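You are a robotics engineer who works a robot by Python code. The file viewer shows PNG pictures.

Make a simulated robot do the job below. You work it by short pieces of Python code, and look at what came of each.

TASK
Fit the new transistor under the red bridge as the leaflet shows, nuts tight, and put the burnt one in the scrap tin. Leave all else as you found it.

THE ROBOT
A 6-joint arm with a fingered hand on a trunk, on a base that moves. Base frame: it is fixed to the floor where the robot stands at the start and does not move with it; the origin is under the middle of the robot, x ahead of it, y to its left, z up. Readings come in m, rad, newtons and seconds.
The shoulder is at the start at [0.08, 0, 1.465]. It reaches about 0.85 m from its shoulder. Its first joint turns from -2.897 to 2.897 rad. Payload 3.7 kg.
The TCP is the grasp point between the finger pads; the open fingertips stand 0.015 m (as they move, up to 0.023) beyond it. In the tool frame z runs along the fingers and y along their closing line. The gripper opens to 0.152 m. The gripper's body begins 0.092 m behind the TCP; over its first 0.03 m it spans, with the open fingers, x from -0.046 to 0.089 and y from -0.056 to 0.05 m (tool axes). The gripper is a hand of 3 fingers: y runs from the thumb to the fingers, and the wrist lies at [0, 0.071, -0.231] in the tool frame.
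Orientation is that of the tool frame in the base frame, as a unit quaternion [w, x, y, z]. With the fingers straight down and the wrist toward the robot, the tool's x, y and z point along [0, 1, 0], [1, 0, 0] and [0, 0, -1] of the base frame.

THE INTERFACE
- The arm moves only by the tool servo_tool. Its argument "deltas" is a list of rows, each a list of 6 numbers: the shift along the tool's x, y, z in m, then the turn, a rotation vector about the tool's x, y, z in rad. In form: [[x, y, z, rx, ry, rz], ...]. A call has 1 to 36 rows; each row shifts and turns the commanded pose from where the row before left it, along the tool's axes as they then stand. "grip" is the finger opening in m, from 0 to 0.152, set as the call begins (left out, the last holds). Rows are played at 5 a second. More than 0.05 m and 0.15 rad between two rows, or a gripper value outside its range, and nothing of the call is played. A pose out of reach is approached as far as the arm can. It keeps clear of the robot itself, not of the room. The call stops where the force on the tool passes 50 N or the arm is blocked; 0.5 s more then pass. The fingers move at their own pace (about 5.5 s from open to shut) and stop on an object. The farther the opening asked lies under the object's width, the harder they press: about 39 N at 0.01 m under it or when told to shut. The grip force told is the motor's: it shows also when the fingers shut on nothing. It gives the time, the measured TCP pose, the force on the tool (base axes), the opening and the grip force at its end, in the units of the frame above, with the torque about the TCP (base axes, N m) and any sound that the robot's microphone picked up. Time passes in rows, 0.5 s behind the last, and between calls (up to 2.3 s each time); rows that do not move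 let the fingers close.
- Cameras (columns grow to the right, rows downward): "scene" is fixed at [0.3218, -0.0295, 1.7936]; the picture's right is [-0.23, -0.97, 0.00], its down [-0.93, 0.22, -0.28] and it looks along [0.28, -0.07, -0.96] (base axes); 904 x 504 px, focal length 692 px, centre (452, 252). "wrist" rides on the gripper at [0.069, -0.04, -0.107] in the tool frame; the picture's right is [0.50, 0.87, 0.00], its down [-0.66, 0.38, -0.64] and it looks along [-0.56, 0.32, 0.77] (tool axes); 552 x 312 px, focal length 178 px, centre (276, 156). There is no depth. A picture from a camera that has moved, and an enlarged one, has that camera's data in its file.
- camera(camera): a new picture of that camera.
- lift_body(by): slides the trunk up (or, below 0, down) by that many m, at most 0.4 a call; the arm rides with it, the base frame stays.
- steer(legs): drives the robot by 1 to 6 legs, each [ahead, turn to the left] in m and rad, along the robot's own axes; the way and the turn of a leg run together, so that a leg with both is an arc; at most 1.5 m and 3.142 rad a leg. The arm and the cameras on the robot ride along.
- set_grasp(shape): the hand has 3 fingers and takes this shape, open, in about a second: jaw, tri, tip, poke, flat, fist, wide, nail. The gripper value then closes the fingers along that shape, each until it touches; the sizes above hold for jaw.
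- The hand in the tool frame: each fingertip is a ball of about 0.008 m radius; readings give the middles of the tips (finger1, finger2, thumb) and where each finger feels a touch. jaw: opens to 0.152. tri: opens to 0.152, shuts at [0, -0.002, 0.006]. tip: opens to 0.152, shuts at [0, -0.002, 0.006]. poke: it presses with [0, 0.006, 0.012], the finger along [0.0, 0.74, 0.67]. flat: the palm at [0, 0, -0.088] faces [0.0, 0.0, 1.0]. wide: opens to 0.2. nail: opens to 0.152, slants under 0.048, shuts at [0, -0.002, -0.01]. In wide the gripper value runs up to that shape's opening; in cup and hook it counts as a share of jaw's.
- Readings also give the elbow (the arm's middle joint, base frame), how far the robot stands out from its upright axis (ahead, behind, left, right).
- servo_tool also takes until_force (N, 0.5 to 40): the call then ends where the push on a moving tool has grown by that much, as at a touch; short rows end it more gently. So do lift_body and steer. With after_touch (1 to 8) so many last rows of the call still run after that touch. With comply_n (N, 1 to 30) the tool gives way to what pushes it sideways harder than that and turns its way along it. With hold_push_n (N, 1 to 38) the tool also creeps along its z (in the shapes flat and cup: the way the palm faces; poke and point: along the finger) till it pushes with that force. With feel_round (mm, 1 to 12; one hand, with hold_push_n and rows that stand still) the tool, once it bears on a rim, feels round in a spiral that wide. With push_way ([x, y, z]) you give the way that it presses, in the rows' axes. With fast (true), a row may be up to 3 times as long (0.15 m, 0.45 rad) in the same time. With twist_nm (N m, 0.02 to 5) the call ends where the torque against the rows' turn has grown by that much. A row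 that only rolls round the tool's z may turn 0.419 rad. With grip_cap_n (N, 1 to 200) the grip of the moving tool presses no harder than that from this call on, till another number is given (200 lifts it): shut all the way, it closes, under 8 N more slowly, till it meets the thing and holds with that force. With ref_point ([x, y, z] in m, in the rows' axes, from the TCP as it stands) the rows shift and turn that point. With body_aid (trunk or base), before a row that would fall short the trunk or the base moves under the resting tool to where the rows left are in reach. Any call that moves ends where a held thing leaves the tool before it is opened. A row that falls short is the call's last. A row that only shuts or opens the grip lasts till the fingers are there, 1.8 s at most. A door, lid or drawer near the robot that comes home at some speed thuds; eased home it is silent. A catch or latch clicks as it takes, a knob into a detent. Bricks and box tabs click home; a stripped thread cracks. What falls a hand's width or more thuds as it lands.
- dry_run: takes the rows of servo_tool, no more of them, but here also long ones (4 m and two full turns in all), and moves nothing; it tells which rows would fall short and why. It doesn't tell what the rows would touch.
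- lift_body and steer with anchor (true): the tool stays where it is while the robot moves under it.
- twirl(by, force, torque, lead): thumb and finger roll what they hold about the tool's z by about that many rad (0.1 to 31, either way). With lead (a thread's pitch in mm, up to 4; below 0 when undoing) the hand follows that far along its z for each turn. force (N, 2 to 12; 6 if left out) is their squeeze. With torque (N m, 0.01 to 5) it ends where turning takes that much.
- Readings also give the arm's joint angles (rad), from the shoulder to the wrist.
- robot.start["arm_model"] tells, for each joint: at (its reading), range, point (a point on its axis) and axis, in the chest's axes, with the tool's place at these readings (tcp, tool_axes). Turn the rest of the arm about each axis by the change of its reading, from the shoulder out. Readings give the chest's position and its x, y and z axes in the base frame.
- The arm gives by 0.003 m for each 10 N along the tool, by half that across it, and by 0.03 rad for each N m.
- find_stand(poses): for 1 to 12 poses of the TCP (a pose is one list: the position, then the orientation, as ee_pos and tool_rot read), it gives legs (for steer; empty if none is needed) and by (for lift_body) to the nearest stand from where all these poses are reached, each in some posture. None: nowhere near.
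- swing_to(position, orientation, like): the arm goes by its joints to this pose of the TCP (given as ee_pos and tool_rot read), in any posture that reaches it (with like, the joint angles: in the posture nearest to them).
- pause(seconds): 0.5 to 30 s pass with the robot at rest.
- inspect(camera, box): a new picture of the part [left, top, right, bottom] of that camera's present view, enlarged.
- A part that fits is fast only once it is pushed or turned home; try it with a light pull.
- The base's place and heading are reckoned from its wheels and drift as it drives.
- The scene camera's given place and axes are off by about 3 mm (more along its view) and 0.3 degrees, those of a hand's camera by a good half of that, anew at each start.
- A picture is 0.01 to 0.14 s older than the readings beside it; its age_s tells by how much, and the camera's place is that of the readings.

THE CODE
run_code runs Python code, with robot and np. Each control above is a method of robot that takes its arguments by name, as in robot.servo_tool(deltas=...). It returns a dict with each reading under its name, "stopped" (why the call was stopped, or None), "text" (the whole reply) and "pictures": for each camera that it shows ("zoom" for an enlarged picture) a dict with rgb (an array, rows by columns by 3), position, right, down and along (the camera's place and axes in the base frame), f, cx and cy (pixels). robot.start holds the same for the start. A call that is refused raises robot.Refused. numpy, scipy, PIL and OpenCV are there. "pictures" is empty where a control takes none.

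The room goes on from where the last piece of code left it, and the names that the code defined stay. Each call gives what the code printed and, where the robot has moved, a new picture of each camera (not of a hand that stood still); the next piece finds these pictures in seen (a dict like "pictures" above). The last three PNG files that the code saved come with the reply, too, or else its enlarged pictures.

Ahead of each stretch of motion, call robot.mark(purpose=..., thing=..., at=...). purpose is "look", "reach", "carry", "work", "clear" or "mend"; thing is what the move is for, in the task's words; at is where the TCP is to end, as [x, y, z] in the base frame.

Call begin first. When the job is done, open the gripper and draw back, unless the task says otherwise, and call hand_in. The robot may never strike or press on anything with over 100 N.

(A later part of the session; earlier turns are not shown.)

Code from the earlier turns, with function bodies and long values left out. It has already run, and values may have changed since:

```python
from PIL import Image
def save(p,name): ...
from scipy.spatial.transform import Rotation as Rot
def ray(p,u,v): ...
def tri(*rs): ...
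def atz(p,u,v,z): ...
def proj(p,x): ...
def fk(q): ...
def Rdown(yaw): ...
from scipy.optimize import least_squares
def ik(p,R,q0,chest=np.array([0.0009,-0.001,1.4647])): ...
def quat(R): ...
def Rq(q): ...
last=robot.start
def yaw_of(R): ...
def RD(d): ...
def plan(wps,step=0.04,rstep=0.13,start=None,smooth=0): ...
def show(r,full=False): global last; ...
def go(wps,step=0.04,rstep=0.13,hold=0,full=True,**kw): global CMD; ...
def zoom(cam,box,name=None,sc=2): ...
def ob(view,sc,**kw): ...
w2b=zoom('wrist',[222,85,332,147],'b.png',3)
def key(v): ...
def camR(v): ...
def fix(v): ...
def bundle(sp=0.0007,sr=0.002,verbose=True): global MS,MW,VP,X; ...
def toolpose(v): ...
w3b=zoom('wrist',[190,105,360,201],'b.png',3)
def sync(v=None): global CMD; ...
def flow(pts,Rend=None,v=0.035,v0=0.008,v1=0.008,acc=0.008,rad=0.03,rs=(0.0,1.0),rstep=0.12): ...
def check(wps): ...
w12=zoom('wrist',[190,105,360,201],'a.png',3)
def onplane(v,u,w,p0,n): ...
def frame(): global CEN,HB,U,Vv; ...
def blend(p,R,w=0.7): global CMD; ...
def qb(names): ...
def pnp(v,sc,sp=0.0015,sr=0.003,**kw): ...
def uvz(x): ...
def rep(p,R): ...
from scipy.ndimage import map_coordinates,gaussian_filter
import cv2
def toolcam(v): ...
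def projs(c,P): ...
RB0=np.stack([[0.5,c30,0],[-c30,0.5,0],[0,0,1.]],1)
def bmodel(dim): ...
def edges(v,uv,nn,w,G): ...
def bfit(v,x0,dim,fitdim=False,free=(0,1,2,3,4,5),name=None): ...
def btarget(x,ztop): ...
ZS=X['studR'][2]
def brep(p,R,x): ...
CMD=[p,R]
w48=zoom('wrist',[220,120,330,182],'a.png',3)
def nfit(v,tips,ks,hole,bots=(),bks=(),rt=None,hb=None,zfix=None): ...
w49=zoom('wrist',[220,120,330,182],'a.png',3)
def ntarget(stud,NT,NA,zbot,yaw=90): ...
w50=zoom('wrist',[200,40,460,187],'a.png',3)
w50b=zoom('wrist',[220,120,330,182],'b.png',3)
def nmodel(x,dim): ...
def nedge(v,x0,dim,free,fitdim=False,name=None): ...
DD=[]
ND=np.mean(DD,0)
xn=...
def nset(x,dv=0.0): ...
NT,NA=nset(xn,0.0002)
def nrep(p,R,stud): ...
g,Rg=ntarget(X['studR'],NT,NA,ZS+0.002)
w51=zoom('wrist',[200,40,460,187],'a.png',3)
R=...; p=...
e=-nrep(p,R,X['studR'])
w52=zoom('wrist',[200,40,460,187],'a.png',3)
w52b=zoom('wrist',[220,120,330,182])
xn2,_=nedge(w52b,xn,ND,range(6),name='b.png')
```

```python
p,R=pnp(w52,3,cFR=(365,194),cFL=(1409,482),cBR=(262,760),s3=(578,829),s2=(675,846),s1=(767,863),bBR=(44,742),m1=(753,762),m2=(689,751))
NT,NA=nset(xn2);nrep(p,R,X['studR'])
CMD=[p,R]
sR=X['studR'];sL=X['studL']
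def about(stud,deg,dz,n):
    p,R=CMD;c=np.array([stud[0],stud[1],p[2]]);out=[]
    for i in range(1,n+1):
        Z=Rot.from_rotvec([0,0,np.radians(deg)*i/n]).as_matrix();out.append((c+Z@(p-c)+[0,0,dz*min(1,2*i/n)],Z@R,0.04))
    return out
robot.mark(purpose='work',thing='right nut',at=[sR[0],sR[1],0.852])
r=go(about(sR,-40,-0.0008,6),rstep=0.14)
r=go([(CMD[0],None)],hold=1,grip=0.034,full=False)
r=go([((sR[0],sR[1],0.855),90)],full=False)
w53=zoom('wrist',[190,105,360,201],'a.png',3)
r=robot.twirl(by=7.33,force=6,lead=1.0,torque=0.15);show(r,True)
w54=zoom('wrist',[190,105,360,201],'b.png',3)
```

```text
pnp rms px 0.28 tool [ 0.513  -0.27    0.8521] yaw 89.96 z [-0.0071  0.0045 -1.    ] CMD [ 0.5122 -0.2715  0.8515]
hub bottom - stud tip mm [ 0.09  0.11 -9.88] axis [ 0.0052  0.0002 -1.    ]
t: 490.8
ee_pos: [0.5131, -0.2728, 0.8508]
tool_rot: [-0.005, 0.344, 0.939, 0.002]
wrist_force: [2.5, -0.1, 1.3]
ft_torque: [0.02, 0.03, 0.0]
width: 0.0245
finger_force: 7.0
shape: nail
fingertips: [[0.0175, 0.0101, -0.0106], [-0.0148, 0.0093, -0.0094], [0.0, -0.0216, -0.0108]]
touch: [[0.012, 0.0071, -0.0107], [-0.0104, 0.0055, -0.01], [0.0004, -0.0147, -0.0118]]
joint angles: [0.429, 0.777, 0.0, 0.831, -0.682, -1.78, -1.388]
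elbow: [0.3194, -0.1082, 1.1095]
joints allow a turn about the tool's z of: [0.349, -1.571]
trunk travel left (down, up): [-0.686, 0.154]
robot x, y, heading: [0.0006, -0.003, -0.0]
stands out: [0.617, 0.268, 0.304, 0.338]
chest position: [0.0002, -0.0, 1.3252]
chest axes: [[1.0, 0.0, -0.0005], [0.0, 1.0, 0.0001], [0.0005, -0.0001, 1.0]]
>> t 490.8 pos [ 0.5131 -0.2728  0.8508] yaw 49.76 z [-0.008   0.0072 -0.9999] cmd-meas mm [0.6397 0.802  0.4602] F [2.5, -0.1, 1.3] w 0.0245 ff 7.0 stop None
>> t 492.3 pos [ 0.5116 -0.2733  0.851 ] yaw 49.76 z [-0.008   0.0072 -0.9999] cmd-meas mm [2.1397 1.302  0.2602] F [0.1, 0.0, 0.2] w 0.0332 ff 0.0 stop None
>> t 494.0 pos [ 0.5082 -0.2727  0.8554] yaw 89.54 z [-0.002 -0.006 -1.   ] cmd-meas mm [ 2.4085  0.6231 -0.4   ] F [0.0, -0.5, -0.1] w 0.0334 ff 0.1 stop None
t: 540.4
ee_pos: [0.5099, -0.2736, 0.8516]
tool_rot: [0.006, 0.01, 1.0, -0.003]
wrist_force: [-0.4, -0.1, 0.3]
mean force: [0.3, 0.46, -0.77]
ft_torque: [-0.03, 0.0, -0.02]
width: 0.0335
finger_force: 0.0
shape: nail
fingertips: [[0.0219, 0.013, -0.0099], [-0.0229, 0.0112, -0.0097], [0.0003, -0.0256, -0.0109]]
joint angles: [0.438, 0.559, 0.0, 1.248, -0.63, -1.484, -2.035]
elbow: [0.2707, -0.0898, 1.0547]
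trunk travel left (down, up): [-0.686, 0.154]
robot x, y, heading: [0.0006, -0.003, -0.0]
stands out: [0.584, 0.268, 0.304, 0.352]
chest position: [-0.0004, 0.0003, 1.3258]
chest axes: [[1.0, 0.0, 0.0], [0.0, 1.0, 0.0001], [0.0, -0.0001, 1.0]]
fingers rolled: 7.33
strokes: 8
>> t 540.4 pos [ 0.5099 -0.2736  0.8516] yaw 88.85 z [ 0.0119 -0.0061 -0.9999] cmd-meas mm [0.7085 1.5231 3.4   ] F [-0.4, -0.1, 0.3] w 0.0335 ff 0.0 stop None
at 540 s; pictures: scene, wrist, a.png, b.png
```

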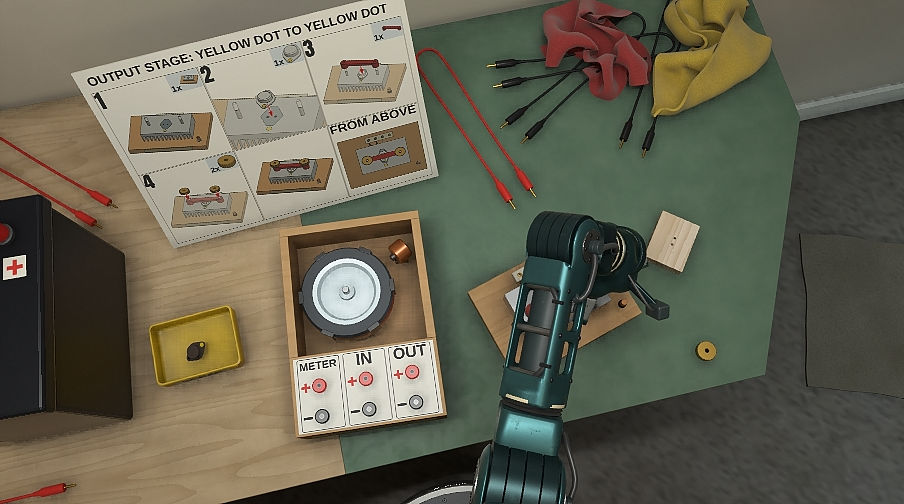

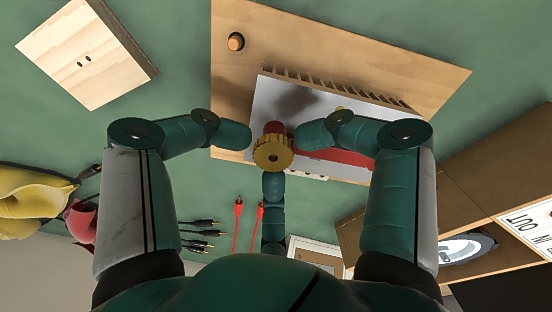

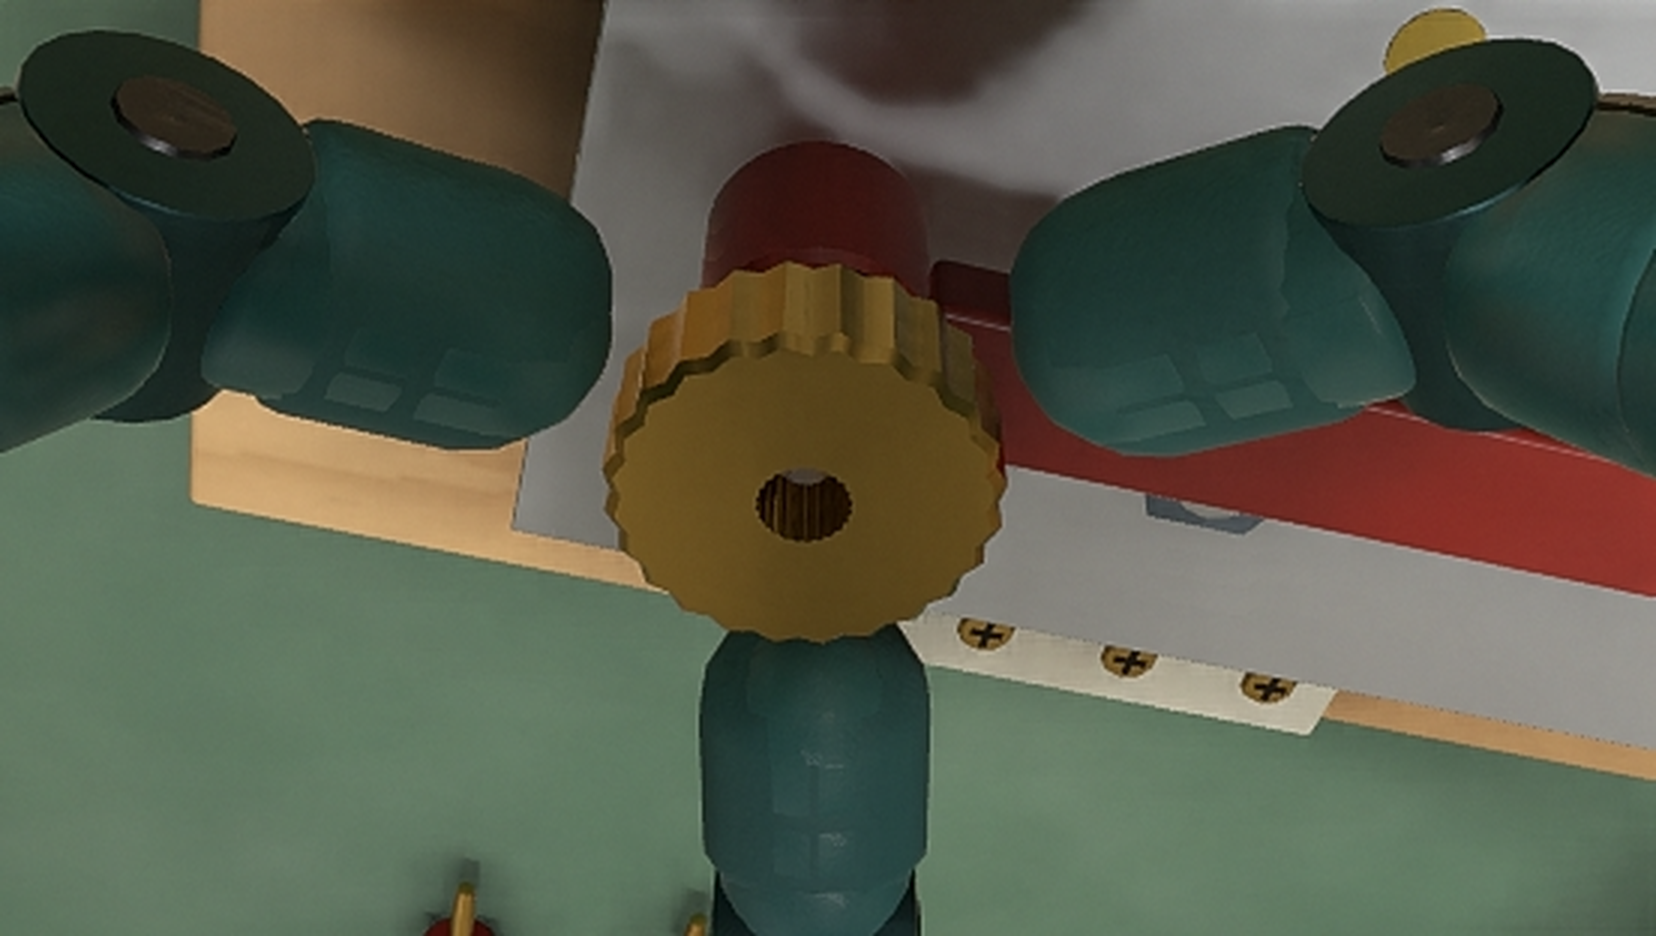

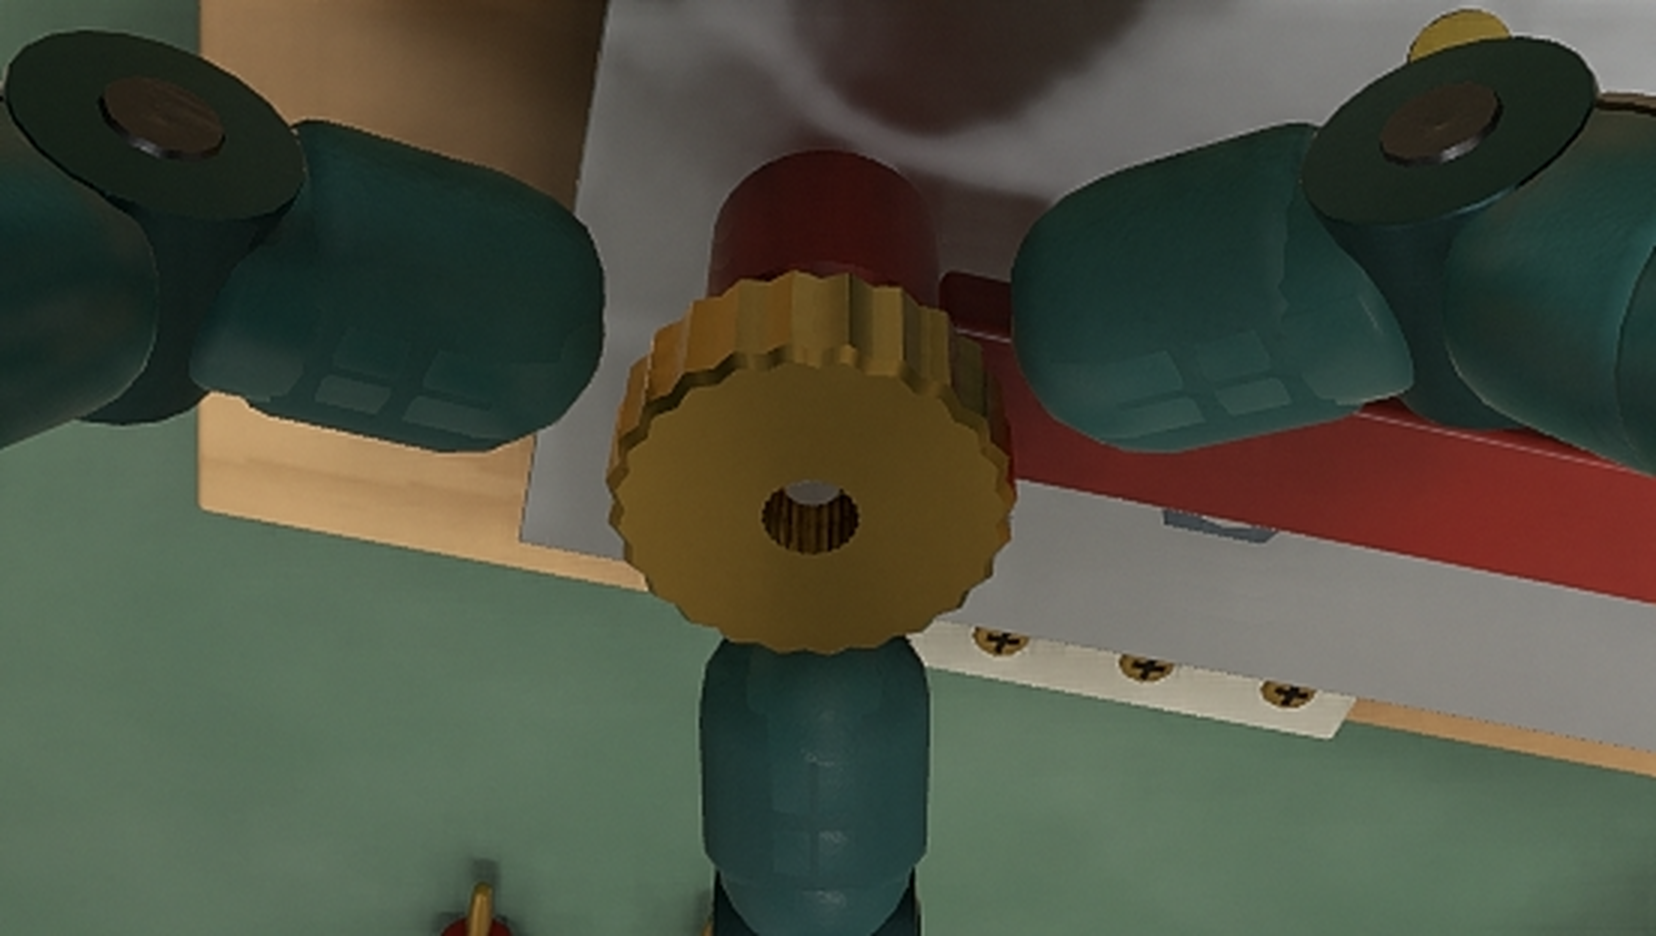

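```python
def recentre(stud,z):
    sync();return go([((stud[0],stud[1],z),90)],full=False)
recentre(sR,0.8545)
r=robot.twirl(by=7.33,force=6,lead=1.0,torque=0.15);show(r);print(r.get('fingers rolled'),r.get('strokes'),r.get('heard'))
w55=zoom('wrist',[190,105,360,201],'a.png',3)
if not r['stopped']:
    if r['ee_pos'][2]<0.851: recentre(sR,0.8535)
    r=robot.twirl(by=7.33,force=6,lead=1.0,torque=0.15);show(r,True)
    w56=zoom('wrist',[190,105,360,201],'b.png',3)
```

```text
>> t 540.9 pos [ 0.5107 -0.2737  0.8528] yaw 89.89 z [-0.002 -0.004 -1.   ] cmd-meas mm [-0.0915  1.6231  1.7   ] F [0.8, -0.3, -0.2] w 0.033 ff 0.0 stop None
>> t 587.2 pos [ 0.5113 -0.2729  0.8519] yaw 88.85 z [ 0.0018 -0.018  -0.9998] cmd-meas mm [-0.6915  0.8231  2.6   ] F [-0.6, 0.1, 0.1] w 0.0339 ff 0.1 stop None
7.33 8 None
t: 629.3
ee_pos: [0.5118, -0.2732, 0.8492]
tool_rot: [0.007, 0.34, 0.94, -0.013]
wrist_force: [-0.3, 0.0, -0.1]
mean force: [-0.25, -0.04, -0.2]
ft_torque: [-0.02, -0.03, -0.02]
width: 0.0339
finger_force: 0.2
shape: nail
fingertips: [[0.0219, 0.013, -0.0099], [-0.0214, 0.0134, -0.01], [0.0003, -0.0256, -0.0109]]
joint angles: [0.419, 0.745, 0.0, 0.885, -0.709, -1.78, -1.386]
elbow: [0.3179, -0.1058, 1.0988]
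trunk travel left (down, up): [-0.685, 0.155]
robot x, y, heading: [0.0006, -0.003, -0.0]
stands out: [0.613, 0.268, 0.304, 0.339]
chest position: [-0.0003, 0.0003, 1.3258]
chest axes: [[1.0, 0.0, -0.0001], [0.0, 1.0, 0.0001], [0.0001, -0.0001, 1.0]]
fingers rolled: 5.76
strokes: 7
stopped: the twist at the wrist rose to the torque asked for
>> t 629.3 pos [ 0.5118 -0.2732  0.8492] yaw 50.22 z [ 0.0043 -0.0292 -0.9996] cmd-meas mm [-1.1915  1.1231  5.3   ] F [-0.3, 0.0, -0.1] w 0.0339 ff 0.2 stop the twist at the wrist rose to the torque asked for
at 629 s; pictures: scene, wrist, a.png, b.png
```

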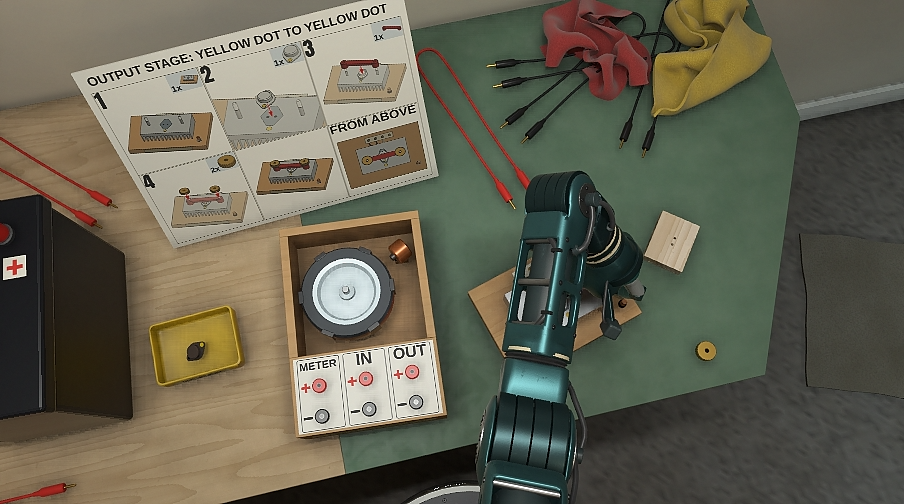

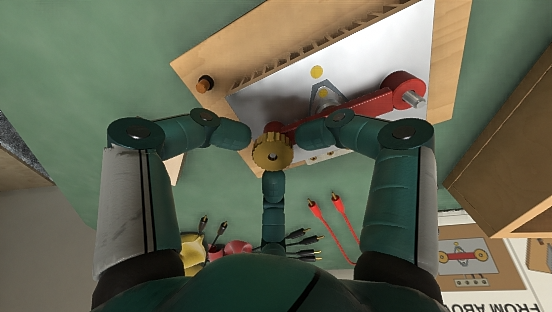

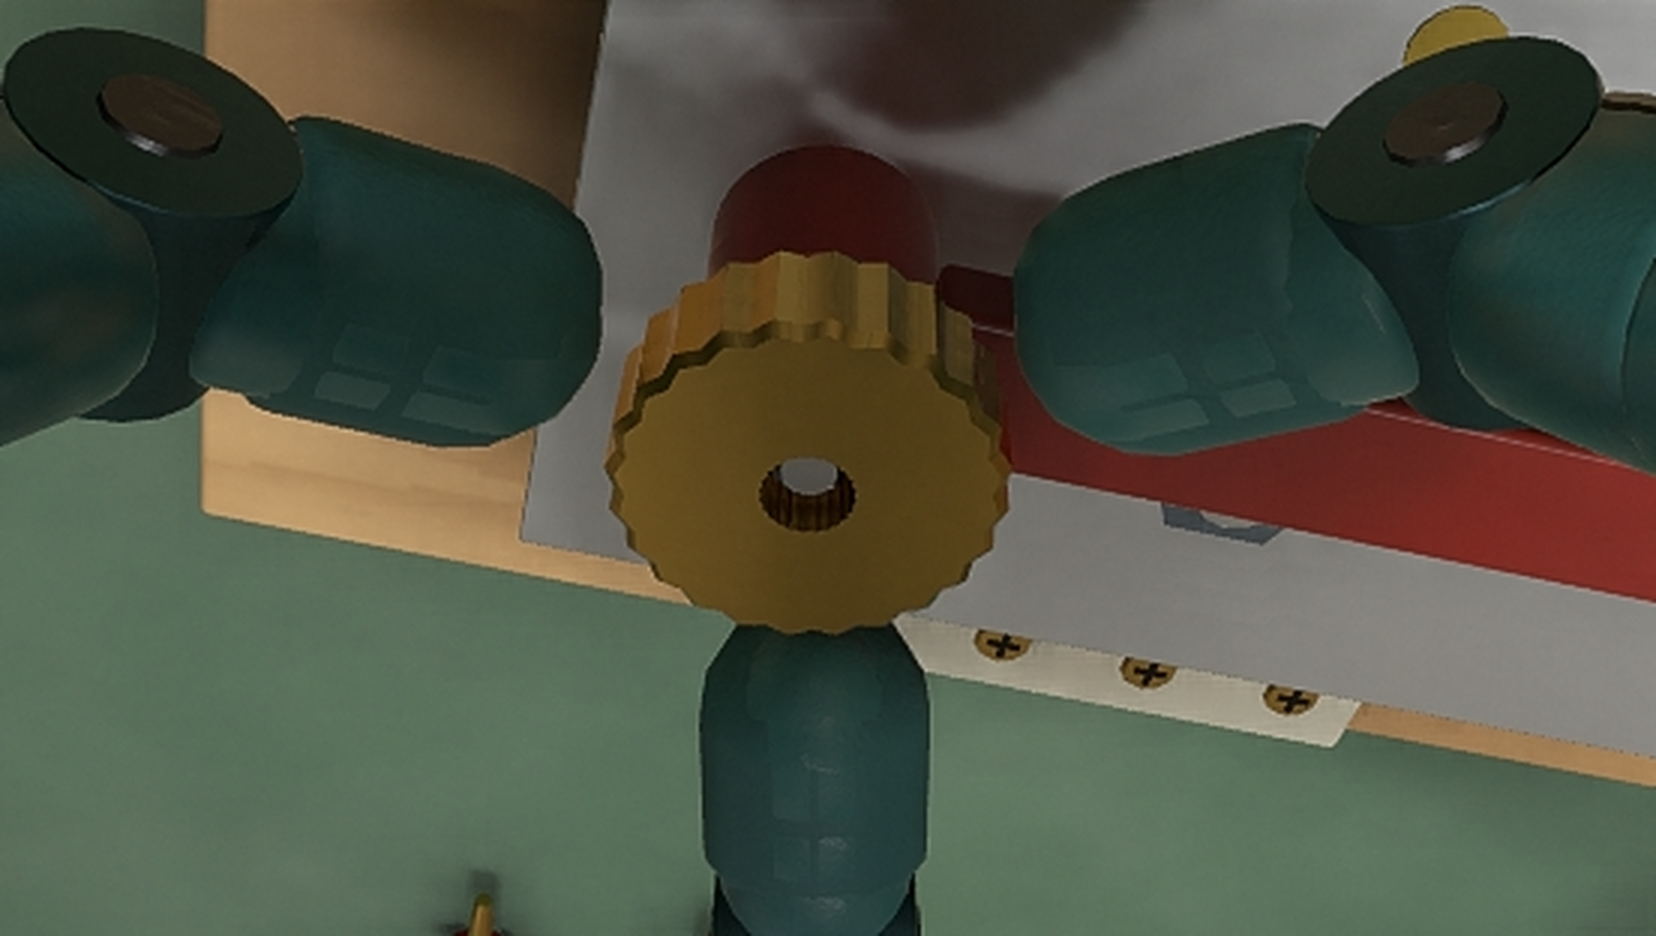

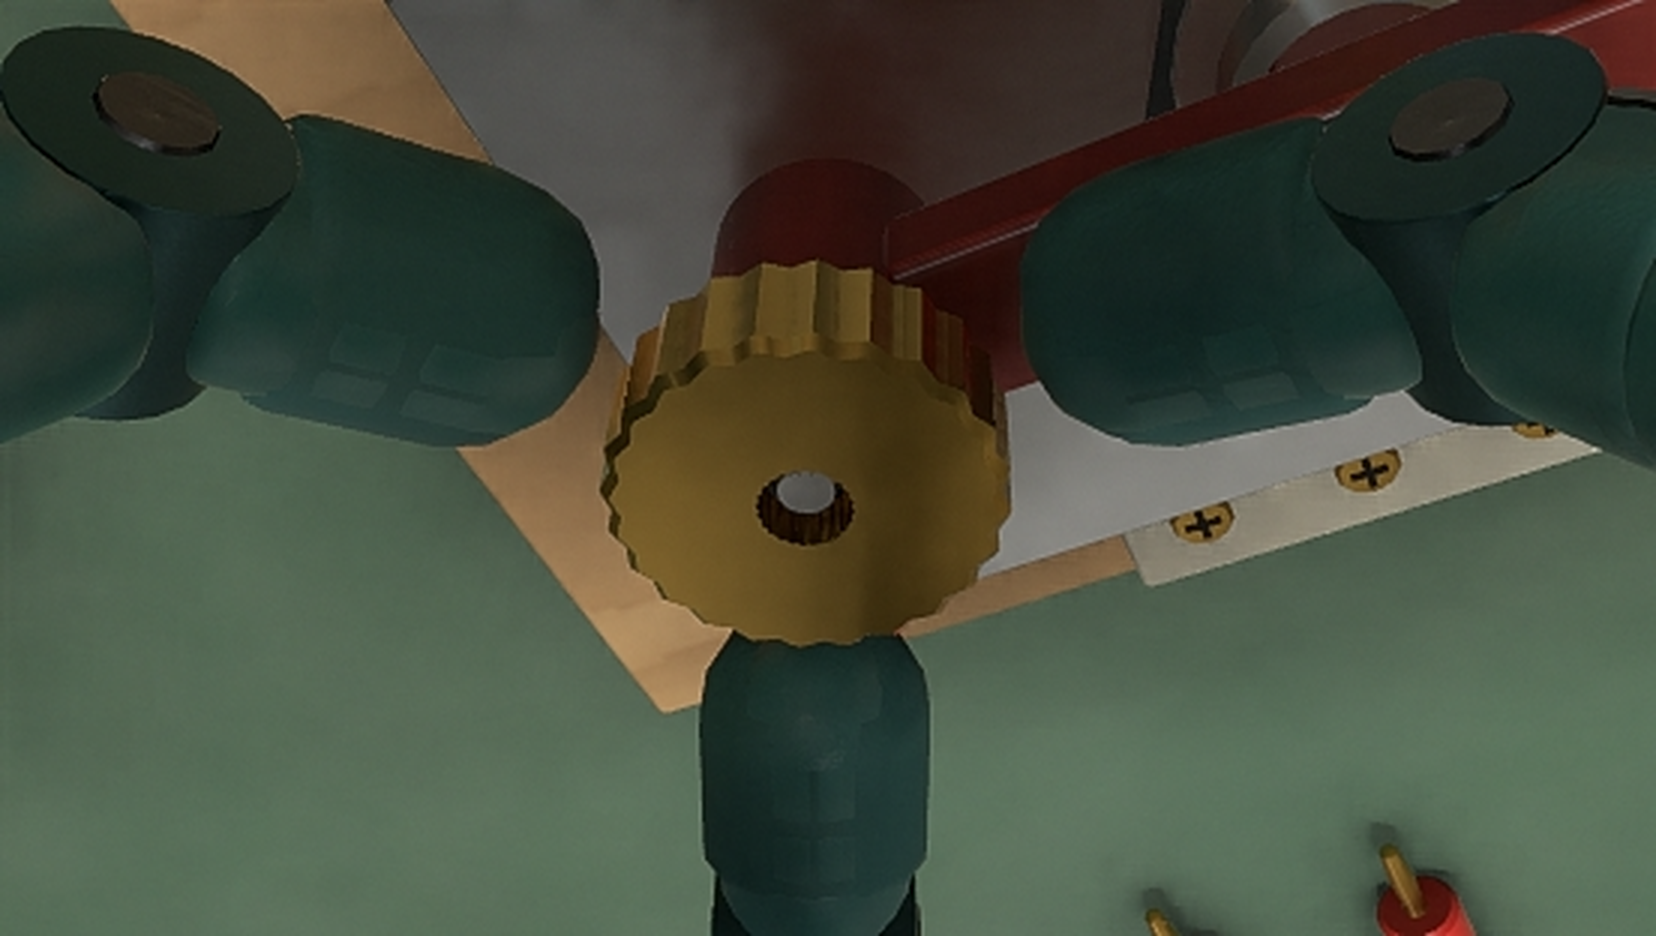

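```python
import inspect as _i
print(last['text'] if isinstance(last,dict) and 'text' in last else last)
print(sR,sL,ZS)
z=zoom('scene',[500,255,620,339],'s_now.png',6)
```

```text
t: 629.3
ee_pos: [0.5118, -0.2732, 0.8492]
tool_rot: [0.007, 0.34, 0.94, -0.013]
wrist_force: [-0.3, 0.0, -0.1]
mean force: [-0.25, -0.04, -0.2]
ft_torque: [-0.02, -0.03, -0.02]
width: 0.0339
finger_force: 0.2
shape: nail
fingertips: [[0.0219, 0.013, -0.0099], [-0.0214, 0.0134, -0.01], [0.0003, -0.0256, -0.0109]]
joint angles: [0.419, 0.745, 0.0, 0.885, -0.709, -1.78, -1.386]
elbow: [0.3179, -0.1058, 1.0988]
trunk travel left (down, up): [-0.685, 0.155]
robot x, y, heading: [0.0006, -0.003, -0.0]
stands out: [0.613, 0.268, 0.304, 0.339]
chest position: [-0.0003, 0.0003, 1.3258]
chest axes: [[1.0, 0.0, -0.0001], [0.0, 1.0, 0.0001], [0.0001, -0.0001, 1.0]]
fingers rolled: 5.76
strokes: 7
stopped: the twist at the wrist rose to the torque asked for
[ 0.5106 -0.2721  0.8639] [ 0.4874 -0.1873  0.8638] 0.86392546006497
at 629 s; pictures: 242_zoom.png
```

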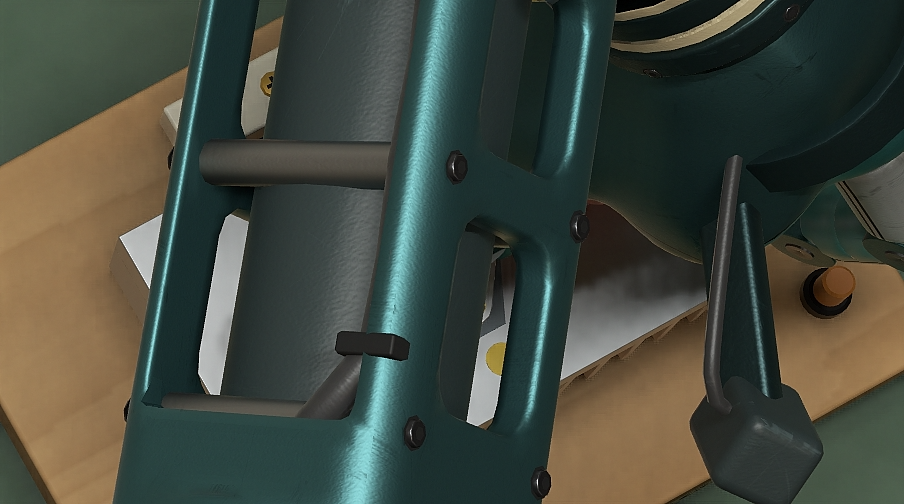

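```python
s=robot.camera(camera='scene')['pictures']['scene'];Image.fromarray(s['rgb']).save('s_full.png')
w=robot.camera(camera='wrist')['pictures']['wrist'];Image.fromarray(w['rgb']).resize((1104,624),Image.LANCZOS).save('w_full.png')
import os,glob
print(os.getcwd(),sorted(glob.glob('*.png'),key=os.path.getmtime)[:60])
```

```text
/workdir/runs/start0 ['c.png', 'a.png', 'b.png', 's_now.png', 's_full.png', 'w_full.png']
at 629 s; pictures: s_full.png, w_full.png
```

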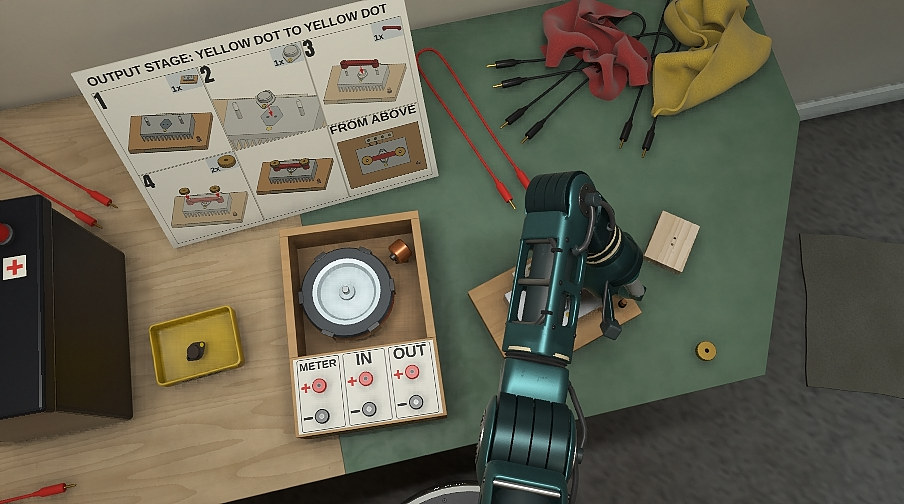

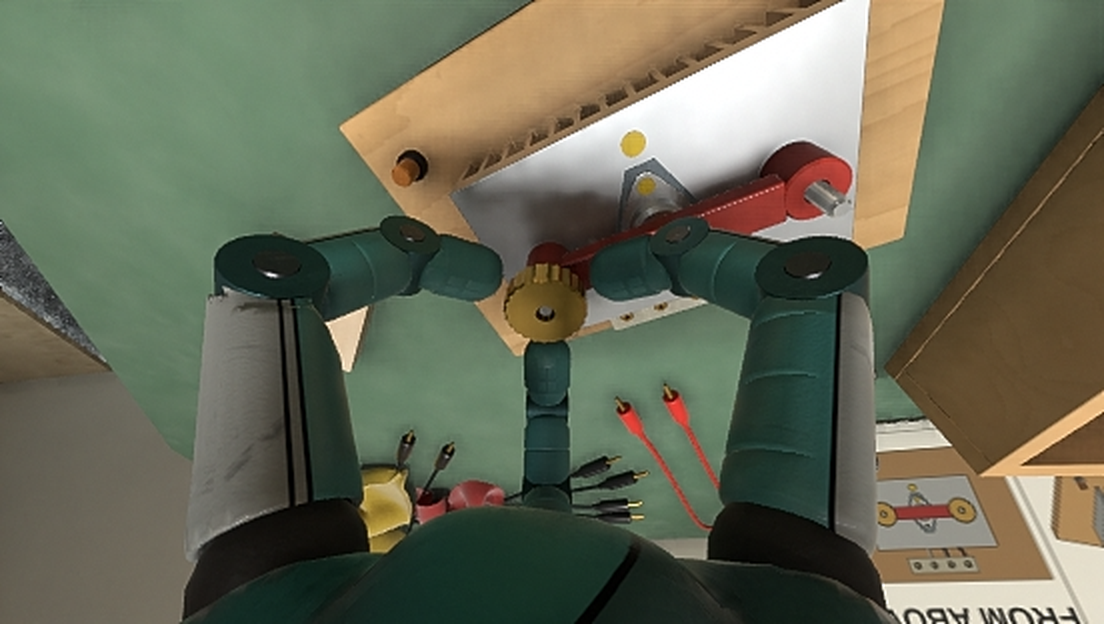

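```python
robot.mark(purpose='work',thing='right nut',at=[float(sR[0]),float(sR[1]),0.851])
recentre(sR,0.8515)
za=zoom('wrist',[190,105,360,201],'a.png',2)
r=robot.twirl(by=0.7,force=9,lead=1.0,torque=0.28);show(r,True)
zb=zoom('wrist',[190,105,360,201],'b.png',2)
```

```text
>> t 630.9 pos [ 0.51   -0.2735  0.8514] yaw 90.11 z [-0.002 -0.    -1.   ] cmd-meas mm [0.6085 1.4231 0.1   ] F [-0.3, 0.0, 0.4] w 0.0339 ff 0.0 stop None
t: 636.5
ee_pos: [0.5103, -0.2728, 0.8497]
tool_rot: [0.0, 0.343, 0.939, 0.0]
wrist_force: [0.3, -0.5, -1.2]
mean force: [0.22, 1.2, -0.03]
ft_torque: [-0.04, 0.0, -0.02]
width: 0.0346
finger_force: 0.0
shape: nail
fingertips: [[0.0219, 0.013, -0.0099], [-0.0214, 0.0134, -0.01], [-0.0006, -0.0246, -0.0108]]
joint angles: [0.431, 0.757, 0.0, 0.869, -0.686, -1.785, -1.398]
elbow: [0.3159, -0.1105, 1.1007]
trunk travel left (down, up): [-0.685, 0.155]
robot x, y, heading: [0.0006, -0.003, -0.0]
stands out: [0.614, 0.268, 0.304, 0.34]
chest position: [-0.0003, 0.0004, 1.3258]
chest axes: [[1.0, -0.0002, 0.0], [0.0002, 1.0, 0.0], [0.0, 0.0, 1.0]]
fingers rolled: 0.698
strokes: 1
>> t 636.5 pos [ 0.5103 -0.2728  0.8497] yaw 49.87 z [ 0.  0. -1.] cmd-meas mm [0.3085 0.7231 1.8   ] F [0.3, -0.5, -1.2] w 0.0346 ff 0.0 stop None
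at 637 s; pictures: scene, wrist, a.png, b.png
```

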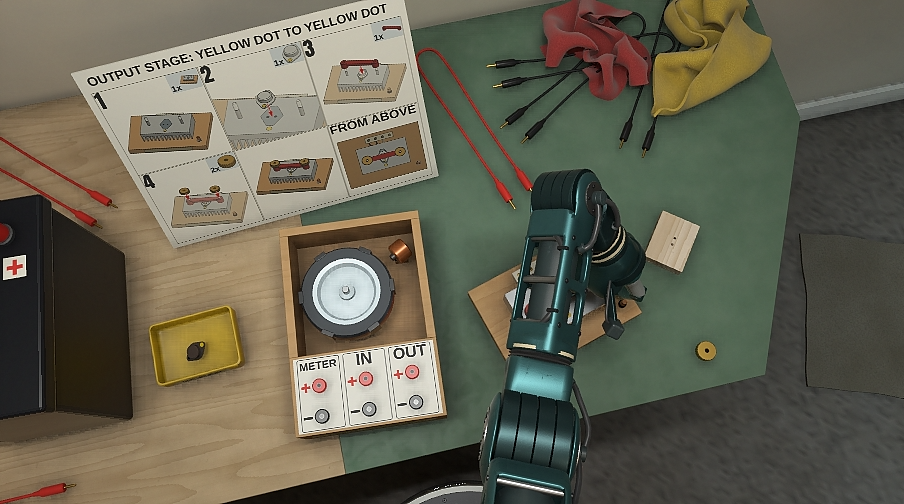

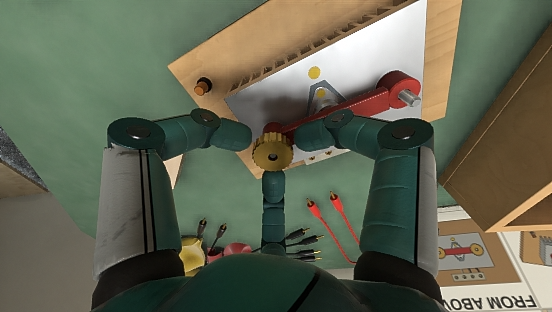

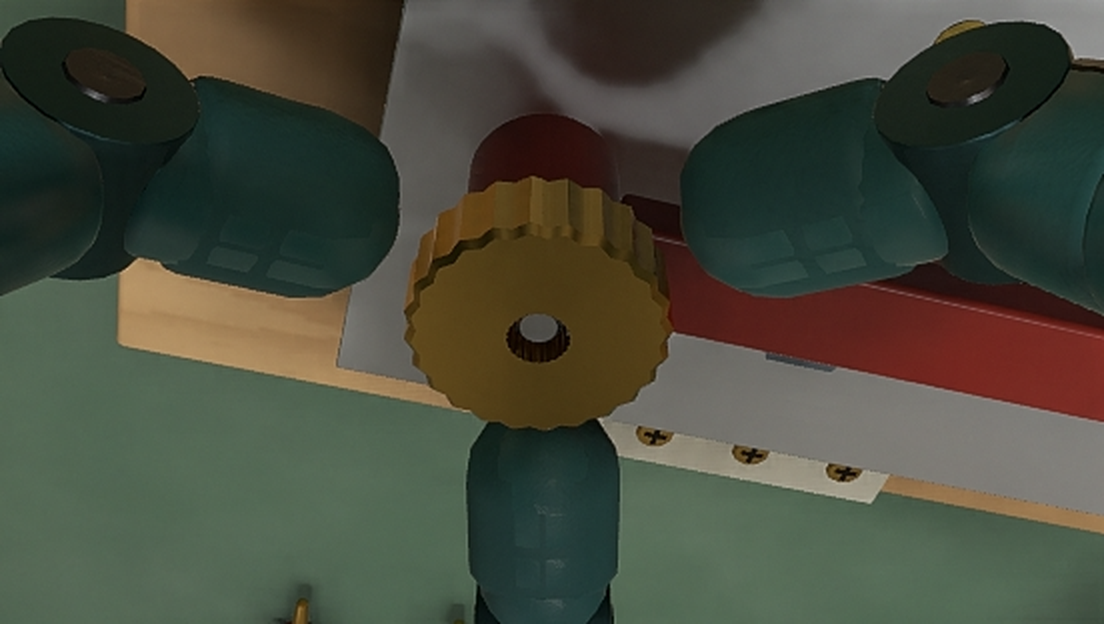

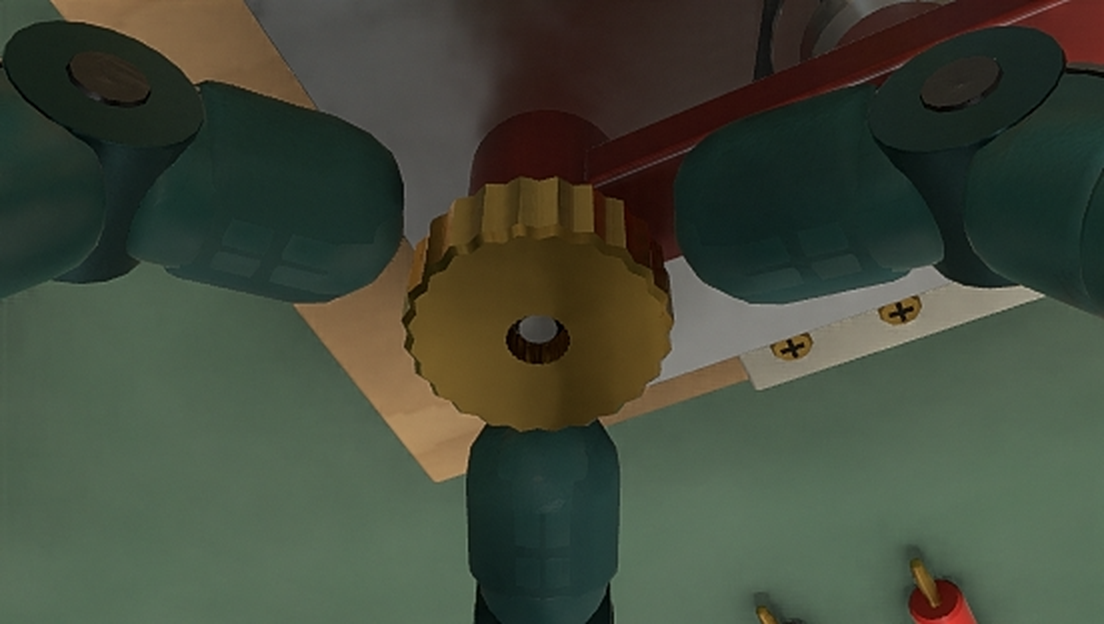

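```python
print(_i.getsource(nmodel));print(ND)
xa,_=nedge(za,[-0.0004,-0.003,-0.015,0,0,0],ND,[0,1,2,5],name='a.png')
xb,_=nedge(zb,[-0.0004,-0.003,-0.016,0,0,0],ND,[0,1,2,5],name='b.png')
w['ee']=np.array([0.5118, -0.2732, 0.8492]);w['rot']=[0.007, 0.34, 0.94, -0.013]
for v in (w,za,zb):
    p,R=toolpose(v);print(p,yaw_of(R),R[:,2])
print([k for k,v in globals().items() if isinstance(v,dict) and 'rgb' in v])
```

```text
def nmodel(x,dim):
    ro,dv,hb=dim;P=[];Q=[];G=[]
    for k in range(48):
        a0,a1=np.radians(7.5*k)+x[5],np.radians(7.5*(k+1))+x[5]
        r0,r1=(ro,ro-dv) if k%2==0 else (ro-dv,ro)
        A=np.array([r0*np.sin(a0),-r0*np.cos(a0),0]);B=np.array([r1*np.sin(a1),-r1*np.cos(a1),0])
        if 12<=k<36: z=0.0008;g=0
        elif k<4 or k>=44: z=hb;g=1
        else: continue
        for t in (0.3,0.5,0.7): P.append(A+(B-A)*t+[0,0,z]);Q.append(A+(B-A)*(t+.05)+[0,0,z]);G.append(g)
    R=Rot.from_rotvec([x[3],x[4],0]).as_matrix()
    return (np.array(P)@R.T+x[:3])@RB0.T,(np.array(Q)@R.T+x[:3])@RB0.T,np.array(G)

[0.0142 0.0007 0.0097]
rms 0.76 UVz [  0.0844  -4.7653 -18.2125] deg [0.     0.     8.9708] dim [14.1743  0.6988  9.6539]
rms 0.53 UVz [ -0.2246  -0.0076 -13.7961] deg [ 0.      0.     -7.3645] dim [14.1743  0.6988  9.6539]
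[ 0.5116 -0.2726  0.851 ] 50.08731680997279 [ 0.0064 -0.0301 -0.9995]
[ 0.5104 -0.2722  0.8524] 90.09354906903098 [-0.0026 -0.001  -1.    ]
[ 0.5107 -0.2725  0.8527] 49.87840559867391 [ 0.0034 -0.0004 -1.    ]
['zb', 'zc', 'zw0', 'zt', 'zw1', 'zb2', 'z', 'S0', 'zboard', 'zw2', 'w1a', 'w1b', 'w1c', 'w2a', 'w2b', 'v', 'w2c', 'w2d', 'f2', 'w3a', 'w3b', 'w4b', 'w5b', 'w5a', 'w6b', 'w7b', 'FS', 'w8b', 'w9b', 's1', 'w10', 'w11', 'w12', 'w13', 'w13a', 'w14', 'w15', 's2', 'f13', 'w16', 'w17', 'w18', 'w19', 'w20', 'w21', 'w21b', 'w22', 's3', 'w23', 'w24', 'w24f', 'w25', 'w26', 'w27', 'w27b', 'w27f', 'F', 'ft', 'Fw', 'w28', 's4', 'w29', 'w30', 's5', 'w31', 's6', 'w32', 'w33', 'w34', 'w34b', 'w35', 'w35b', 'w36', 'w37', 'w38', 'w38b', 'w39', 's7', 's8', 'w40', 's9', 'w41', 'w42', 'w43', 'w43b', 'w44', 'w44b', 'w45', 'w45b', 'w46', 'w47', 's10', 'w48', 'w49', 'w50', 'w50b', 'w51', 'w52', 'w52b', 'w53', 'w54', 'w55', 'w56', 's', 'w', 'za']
at 637 s; pictures: a.png, b.png
```

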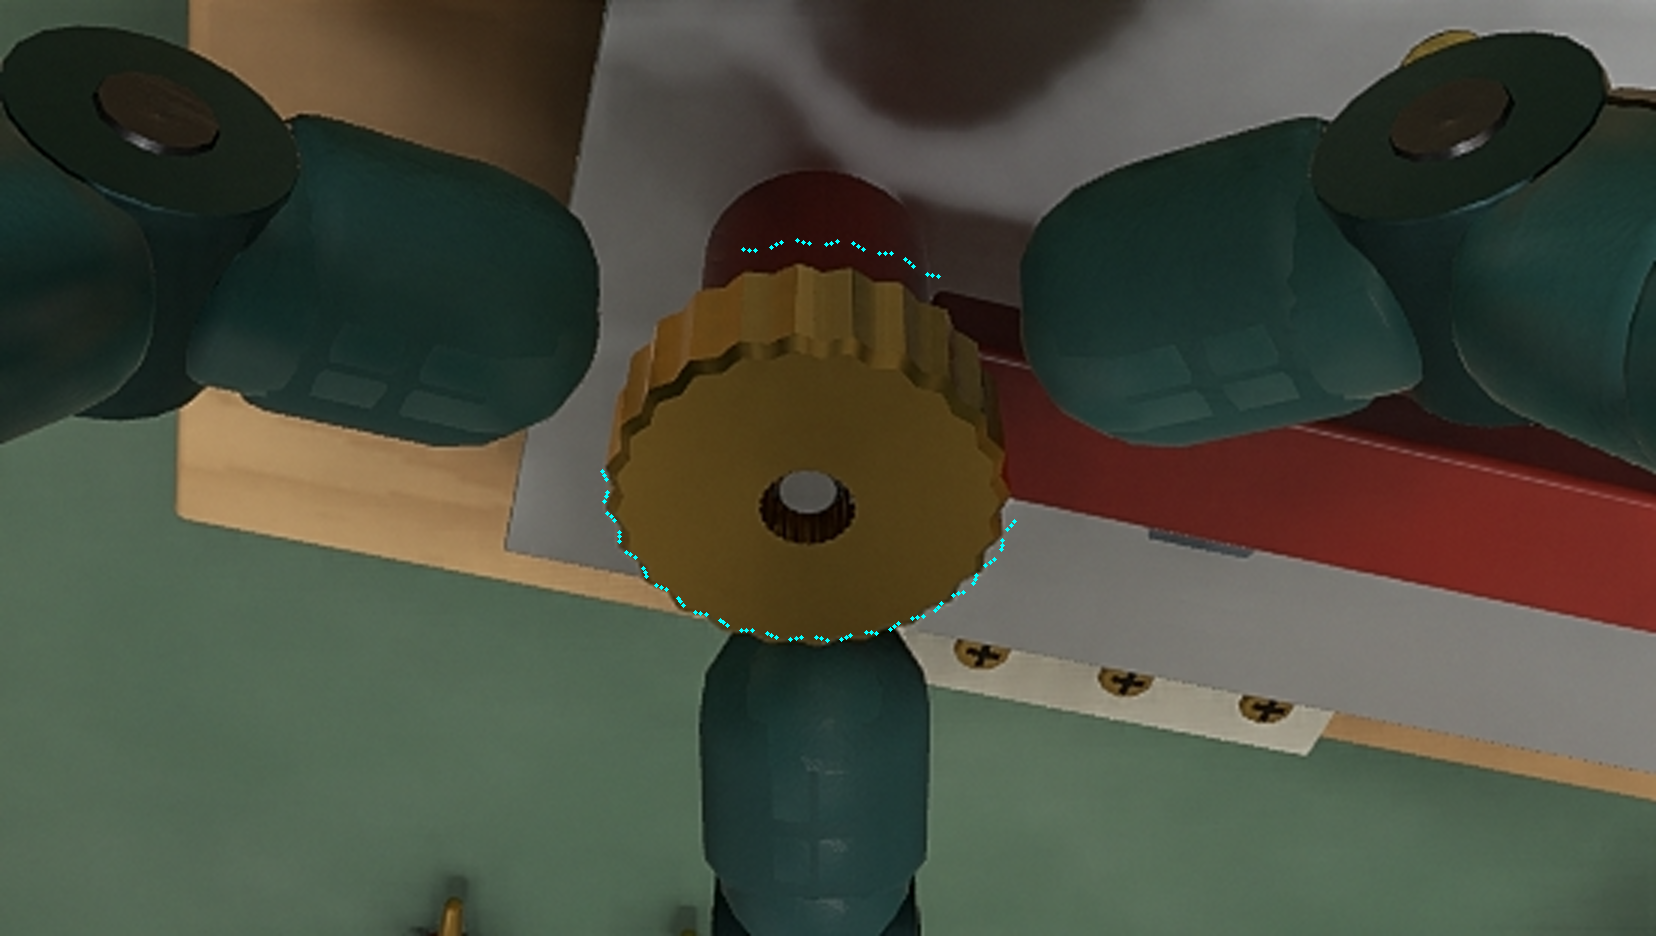

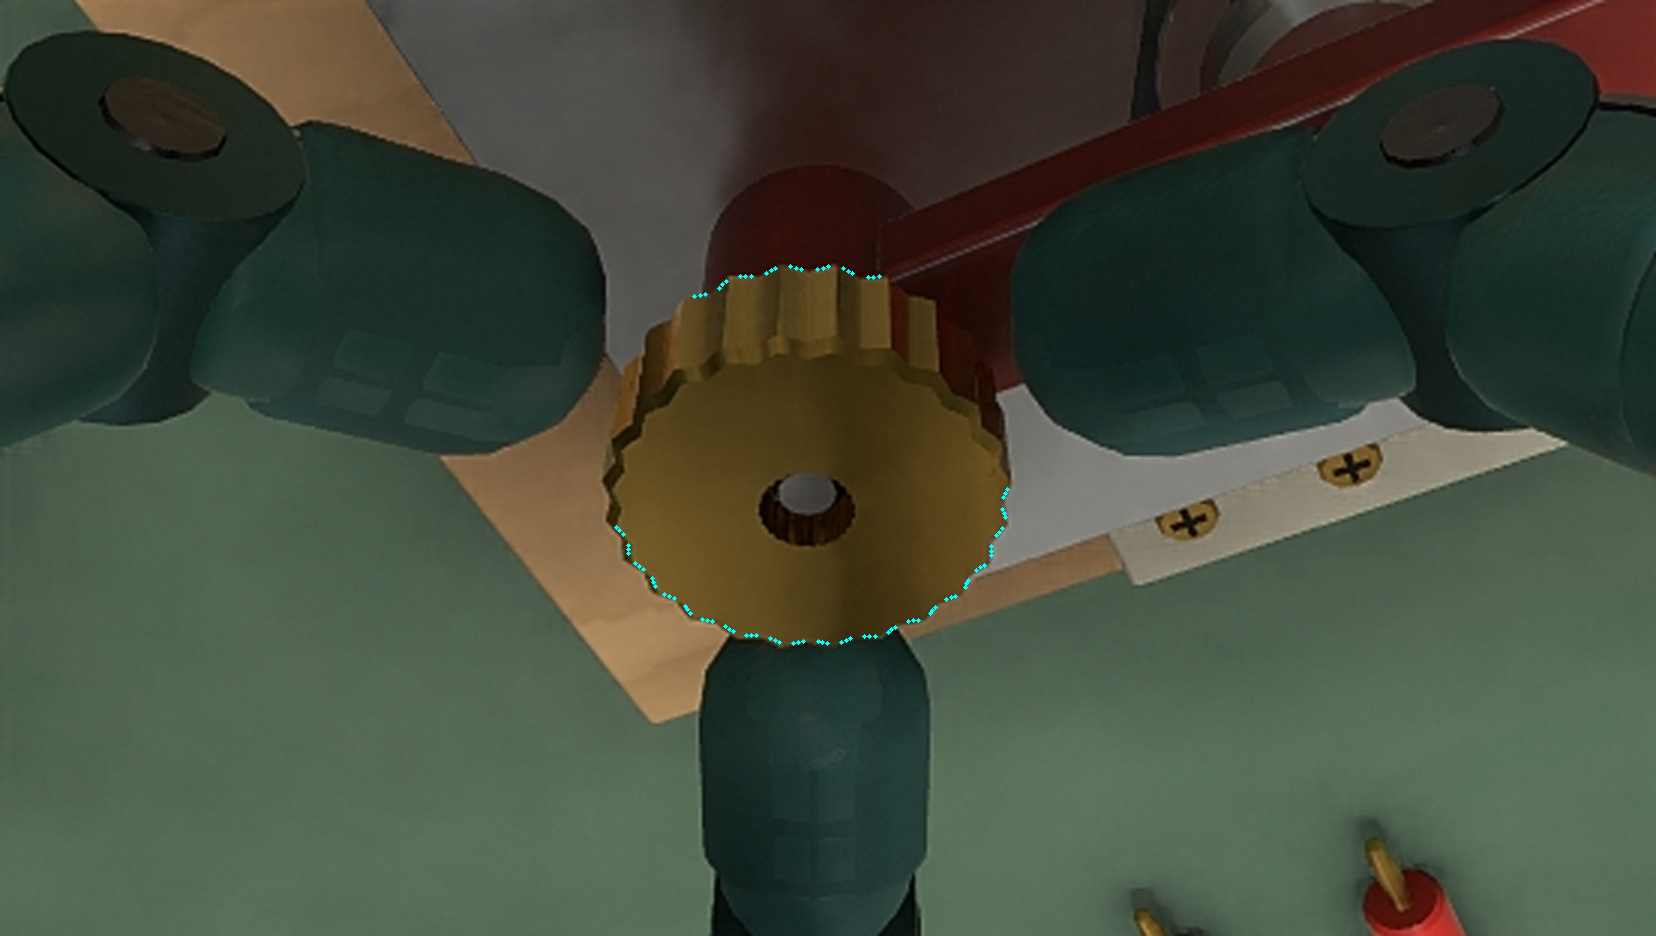

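```python
xa,_=nedge(za,[-0.0002,-0.000,-0.0138,0,0,0],ND,[0,1,2,5],name='a.png')
for k in ['w1a','w1b','w1c','w2a','w2b','w2c','w2d','w3a','w3b','w4b','w5b','w5a','w6b','w7b','w8b','w53','w54','w55','w56']:
    v=globals()[k];p,R=toolpose(v);print(k,v['f'].__round__(0),p,round(yaw_of(R),2))
```

```text
rms 0.41 UVz [ -0.35     0.1403 -13.5648] deg [ 0.      0.     -2.8369] dim [14.1743  0.6988  9.6539]
w1a 654.0 [ 0.5132 -0.2672  1.0095] 90.04
w1b 843.0 [ 0.5132 -0.2672  1.0095] 90.04
w1c 654.0 [ 0.5132 -0.2672  1.0095] 90.04
w2a 327.0 [ 0.5134 -0.2672  0.8899] 89.93
w2b 894.0 [ 0.5134 -0.2672  0.8899] 89.93
w2c 579.0 [ 0.5134 -0.2672  0.8899] 89.93
w2d 579.0 [ 0.5134 -0.2672  0.8899] 89.93
w3a 327.0 [ 0.5096 -0.2715  0.8522] 90.03
w3b 579.0 [ 0.5096 -0.2715  0.8522] 90.03
w4b 579.0 [ 0.5118 -0.2739  0.8523] 89.65
w5b 579.0 [ 0.5104 -0.2717  0.8543] 120.14
w5a 309.0 [ 0.5104 -0.2717  0.8543] 120.14
w6b 579.0 [ 0.512  -0.2716  0.8548] 89.98
w7b 579.0 [ 0.5114 -0.2709  0.8605] 120.05
w8b 579.0 [ 0.4423 -0.4049  0.7948] 104.99
w53 579.0 [ 0.5109 -0.272   0.8561] 89.65
w54 579.0 [ 0.5107 -0.2705  0.853 ] 88.93
w55 579.0 [ 0.5102 -0.2725  0.853 ] 88.89
w56 579.0 [ 0.5116 -0.2726  0.851 ] 50.09
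at 637 s; pictures: a.png
```

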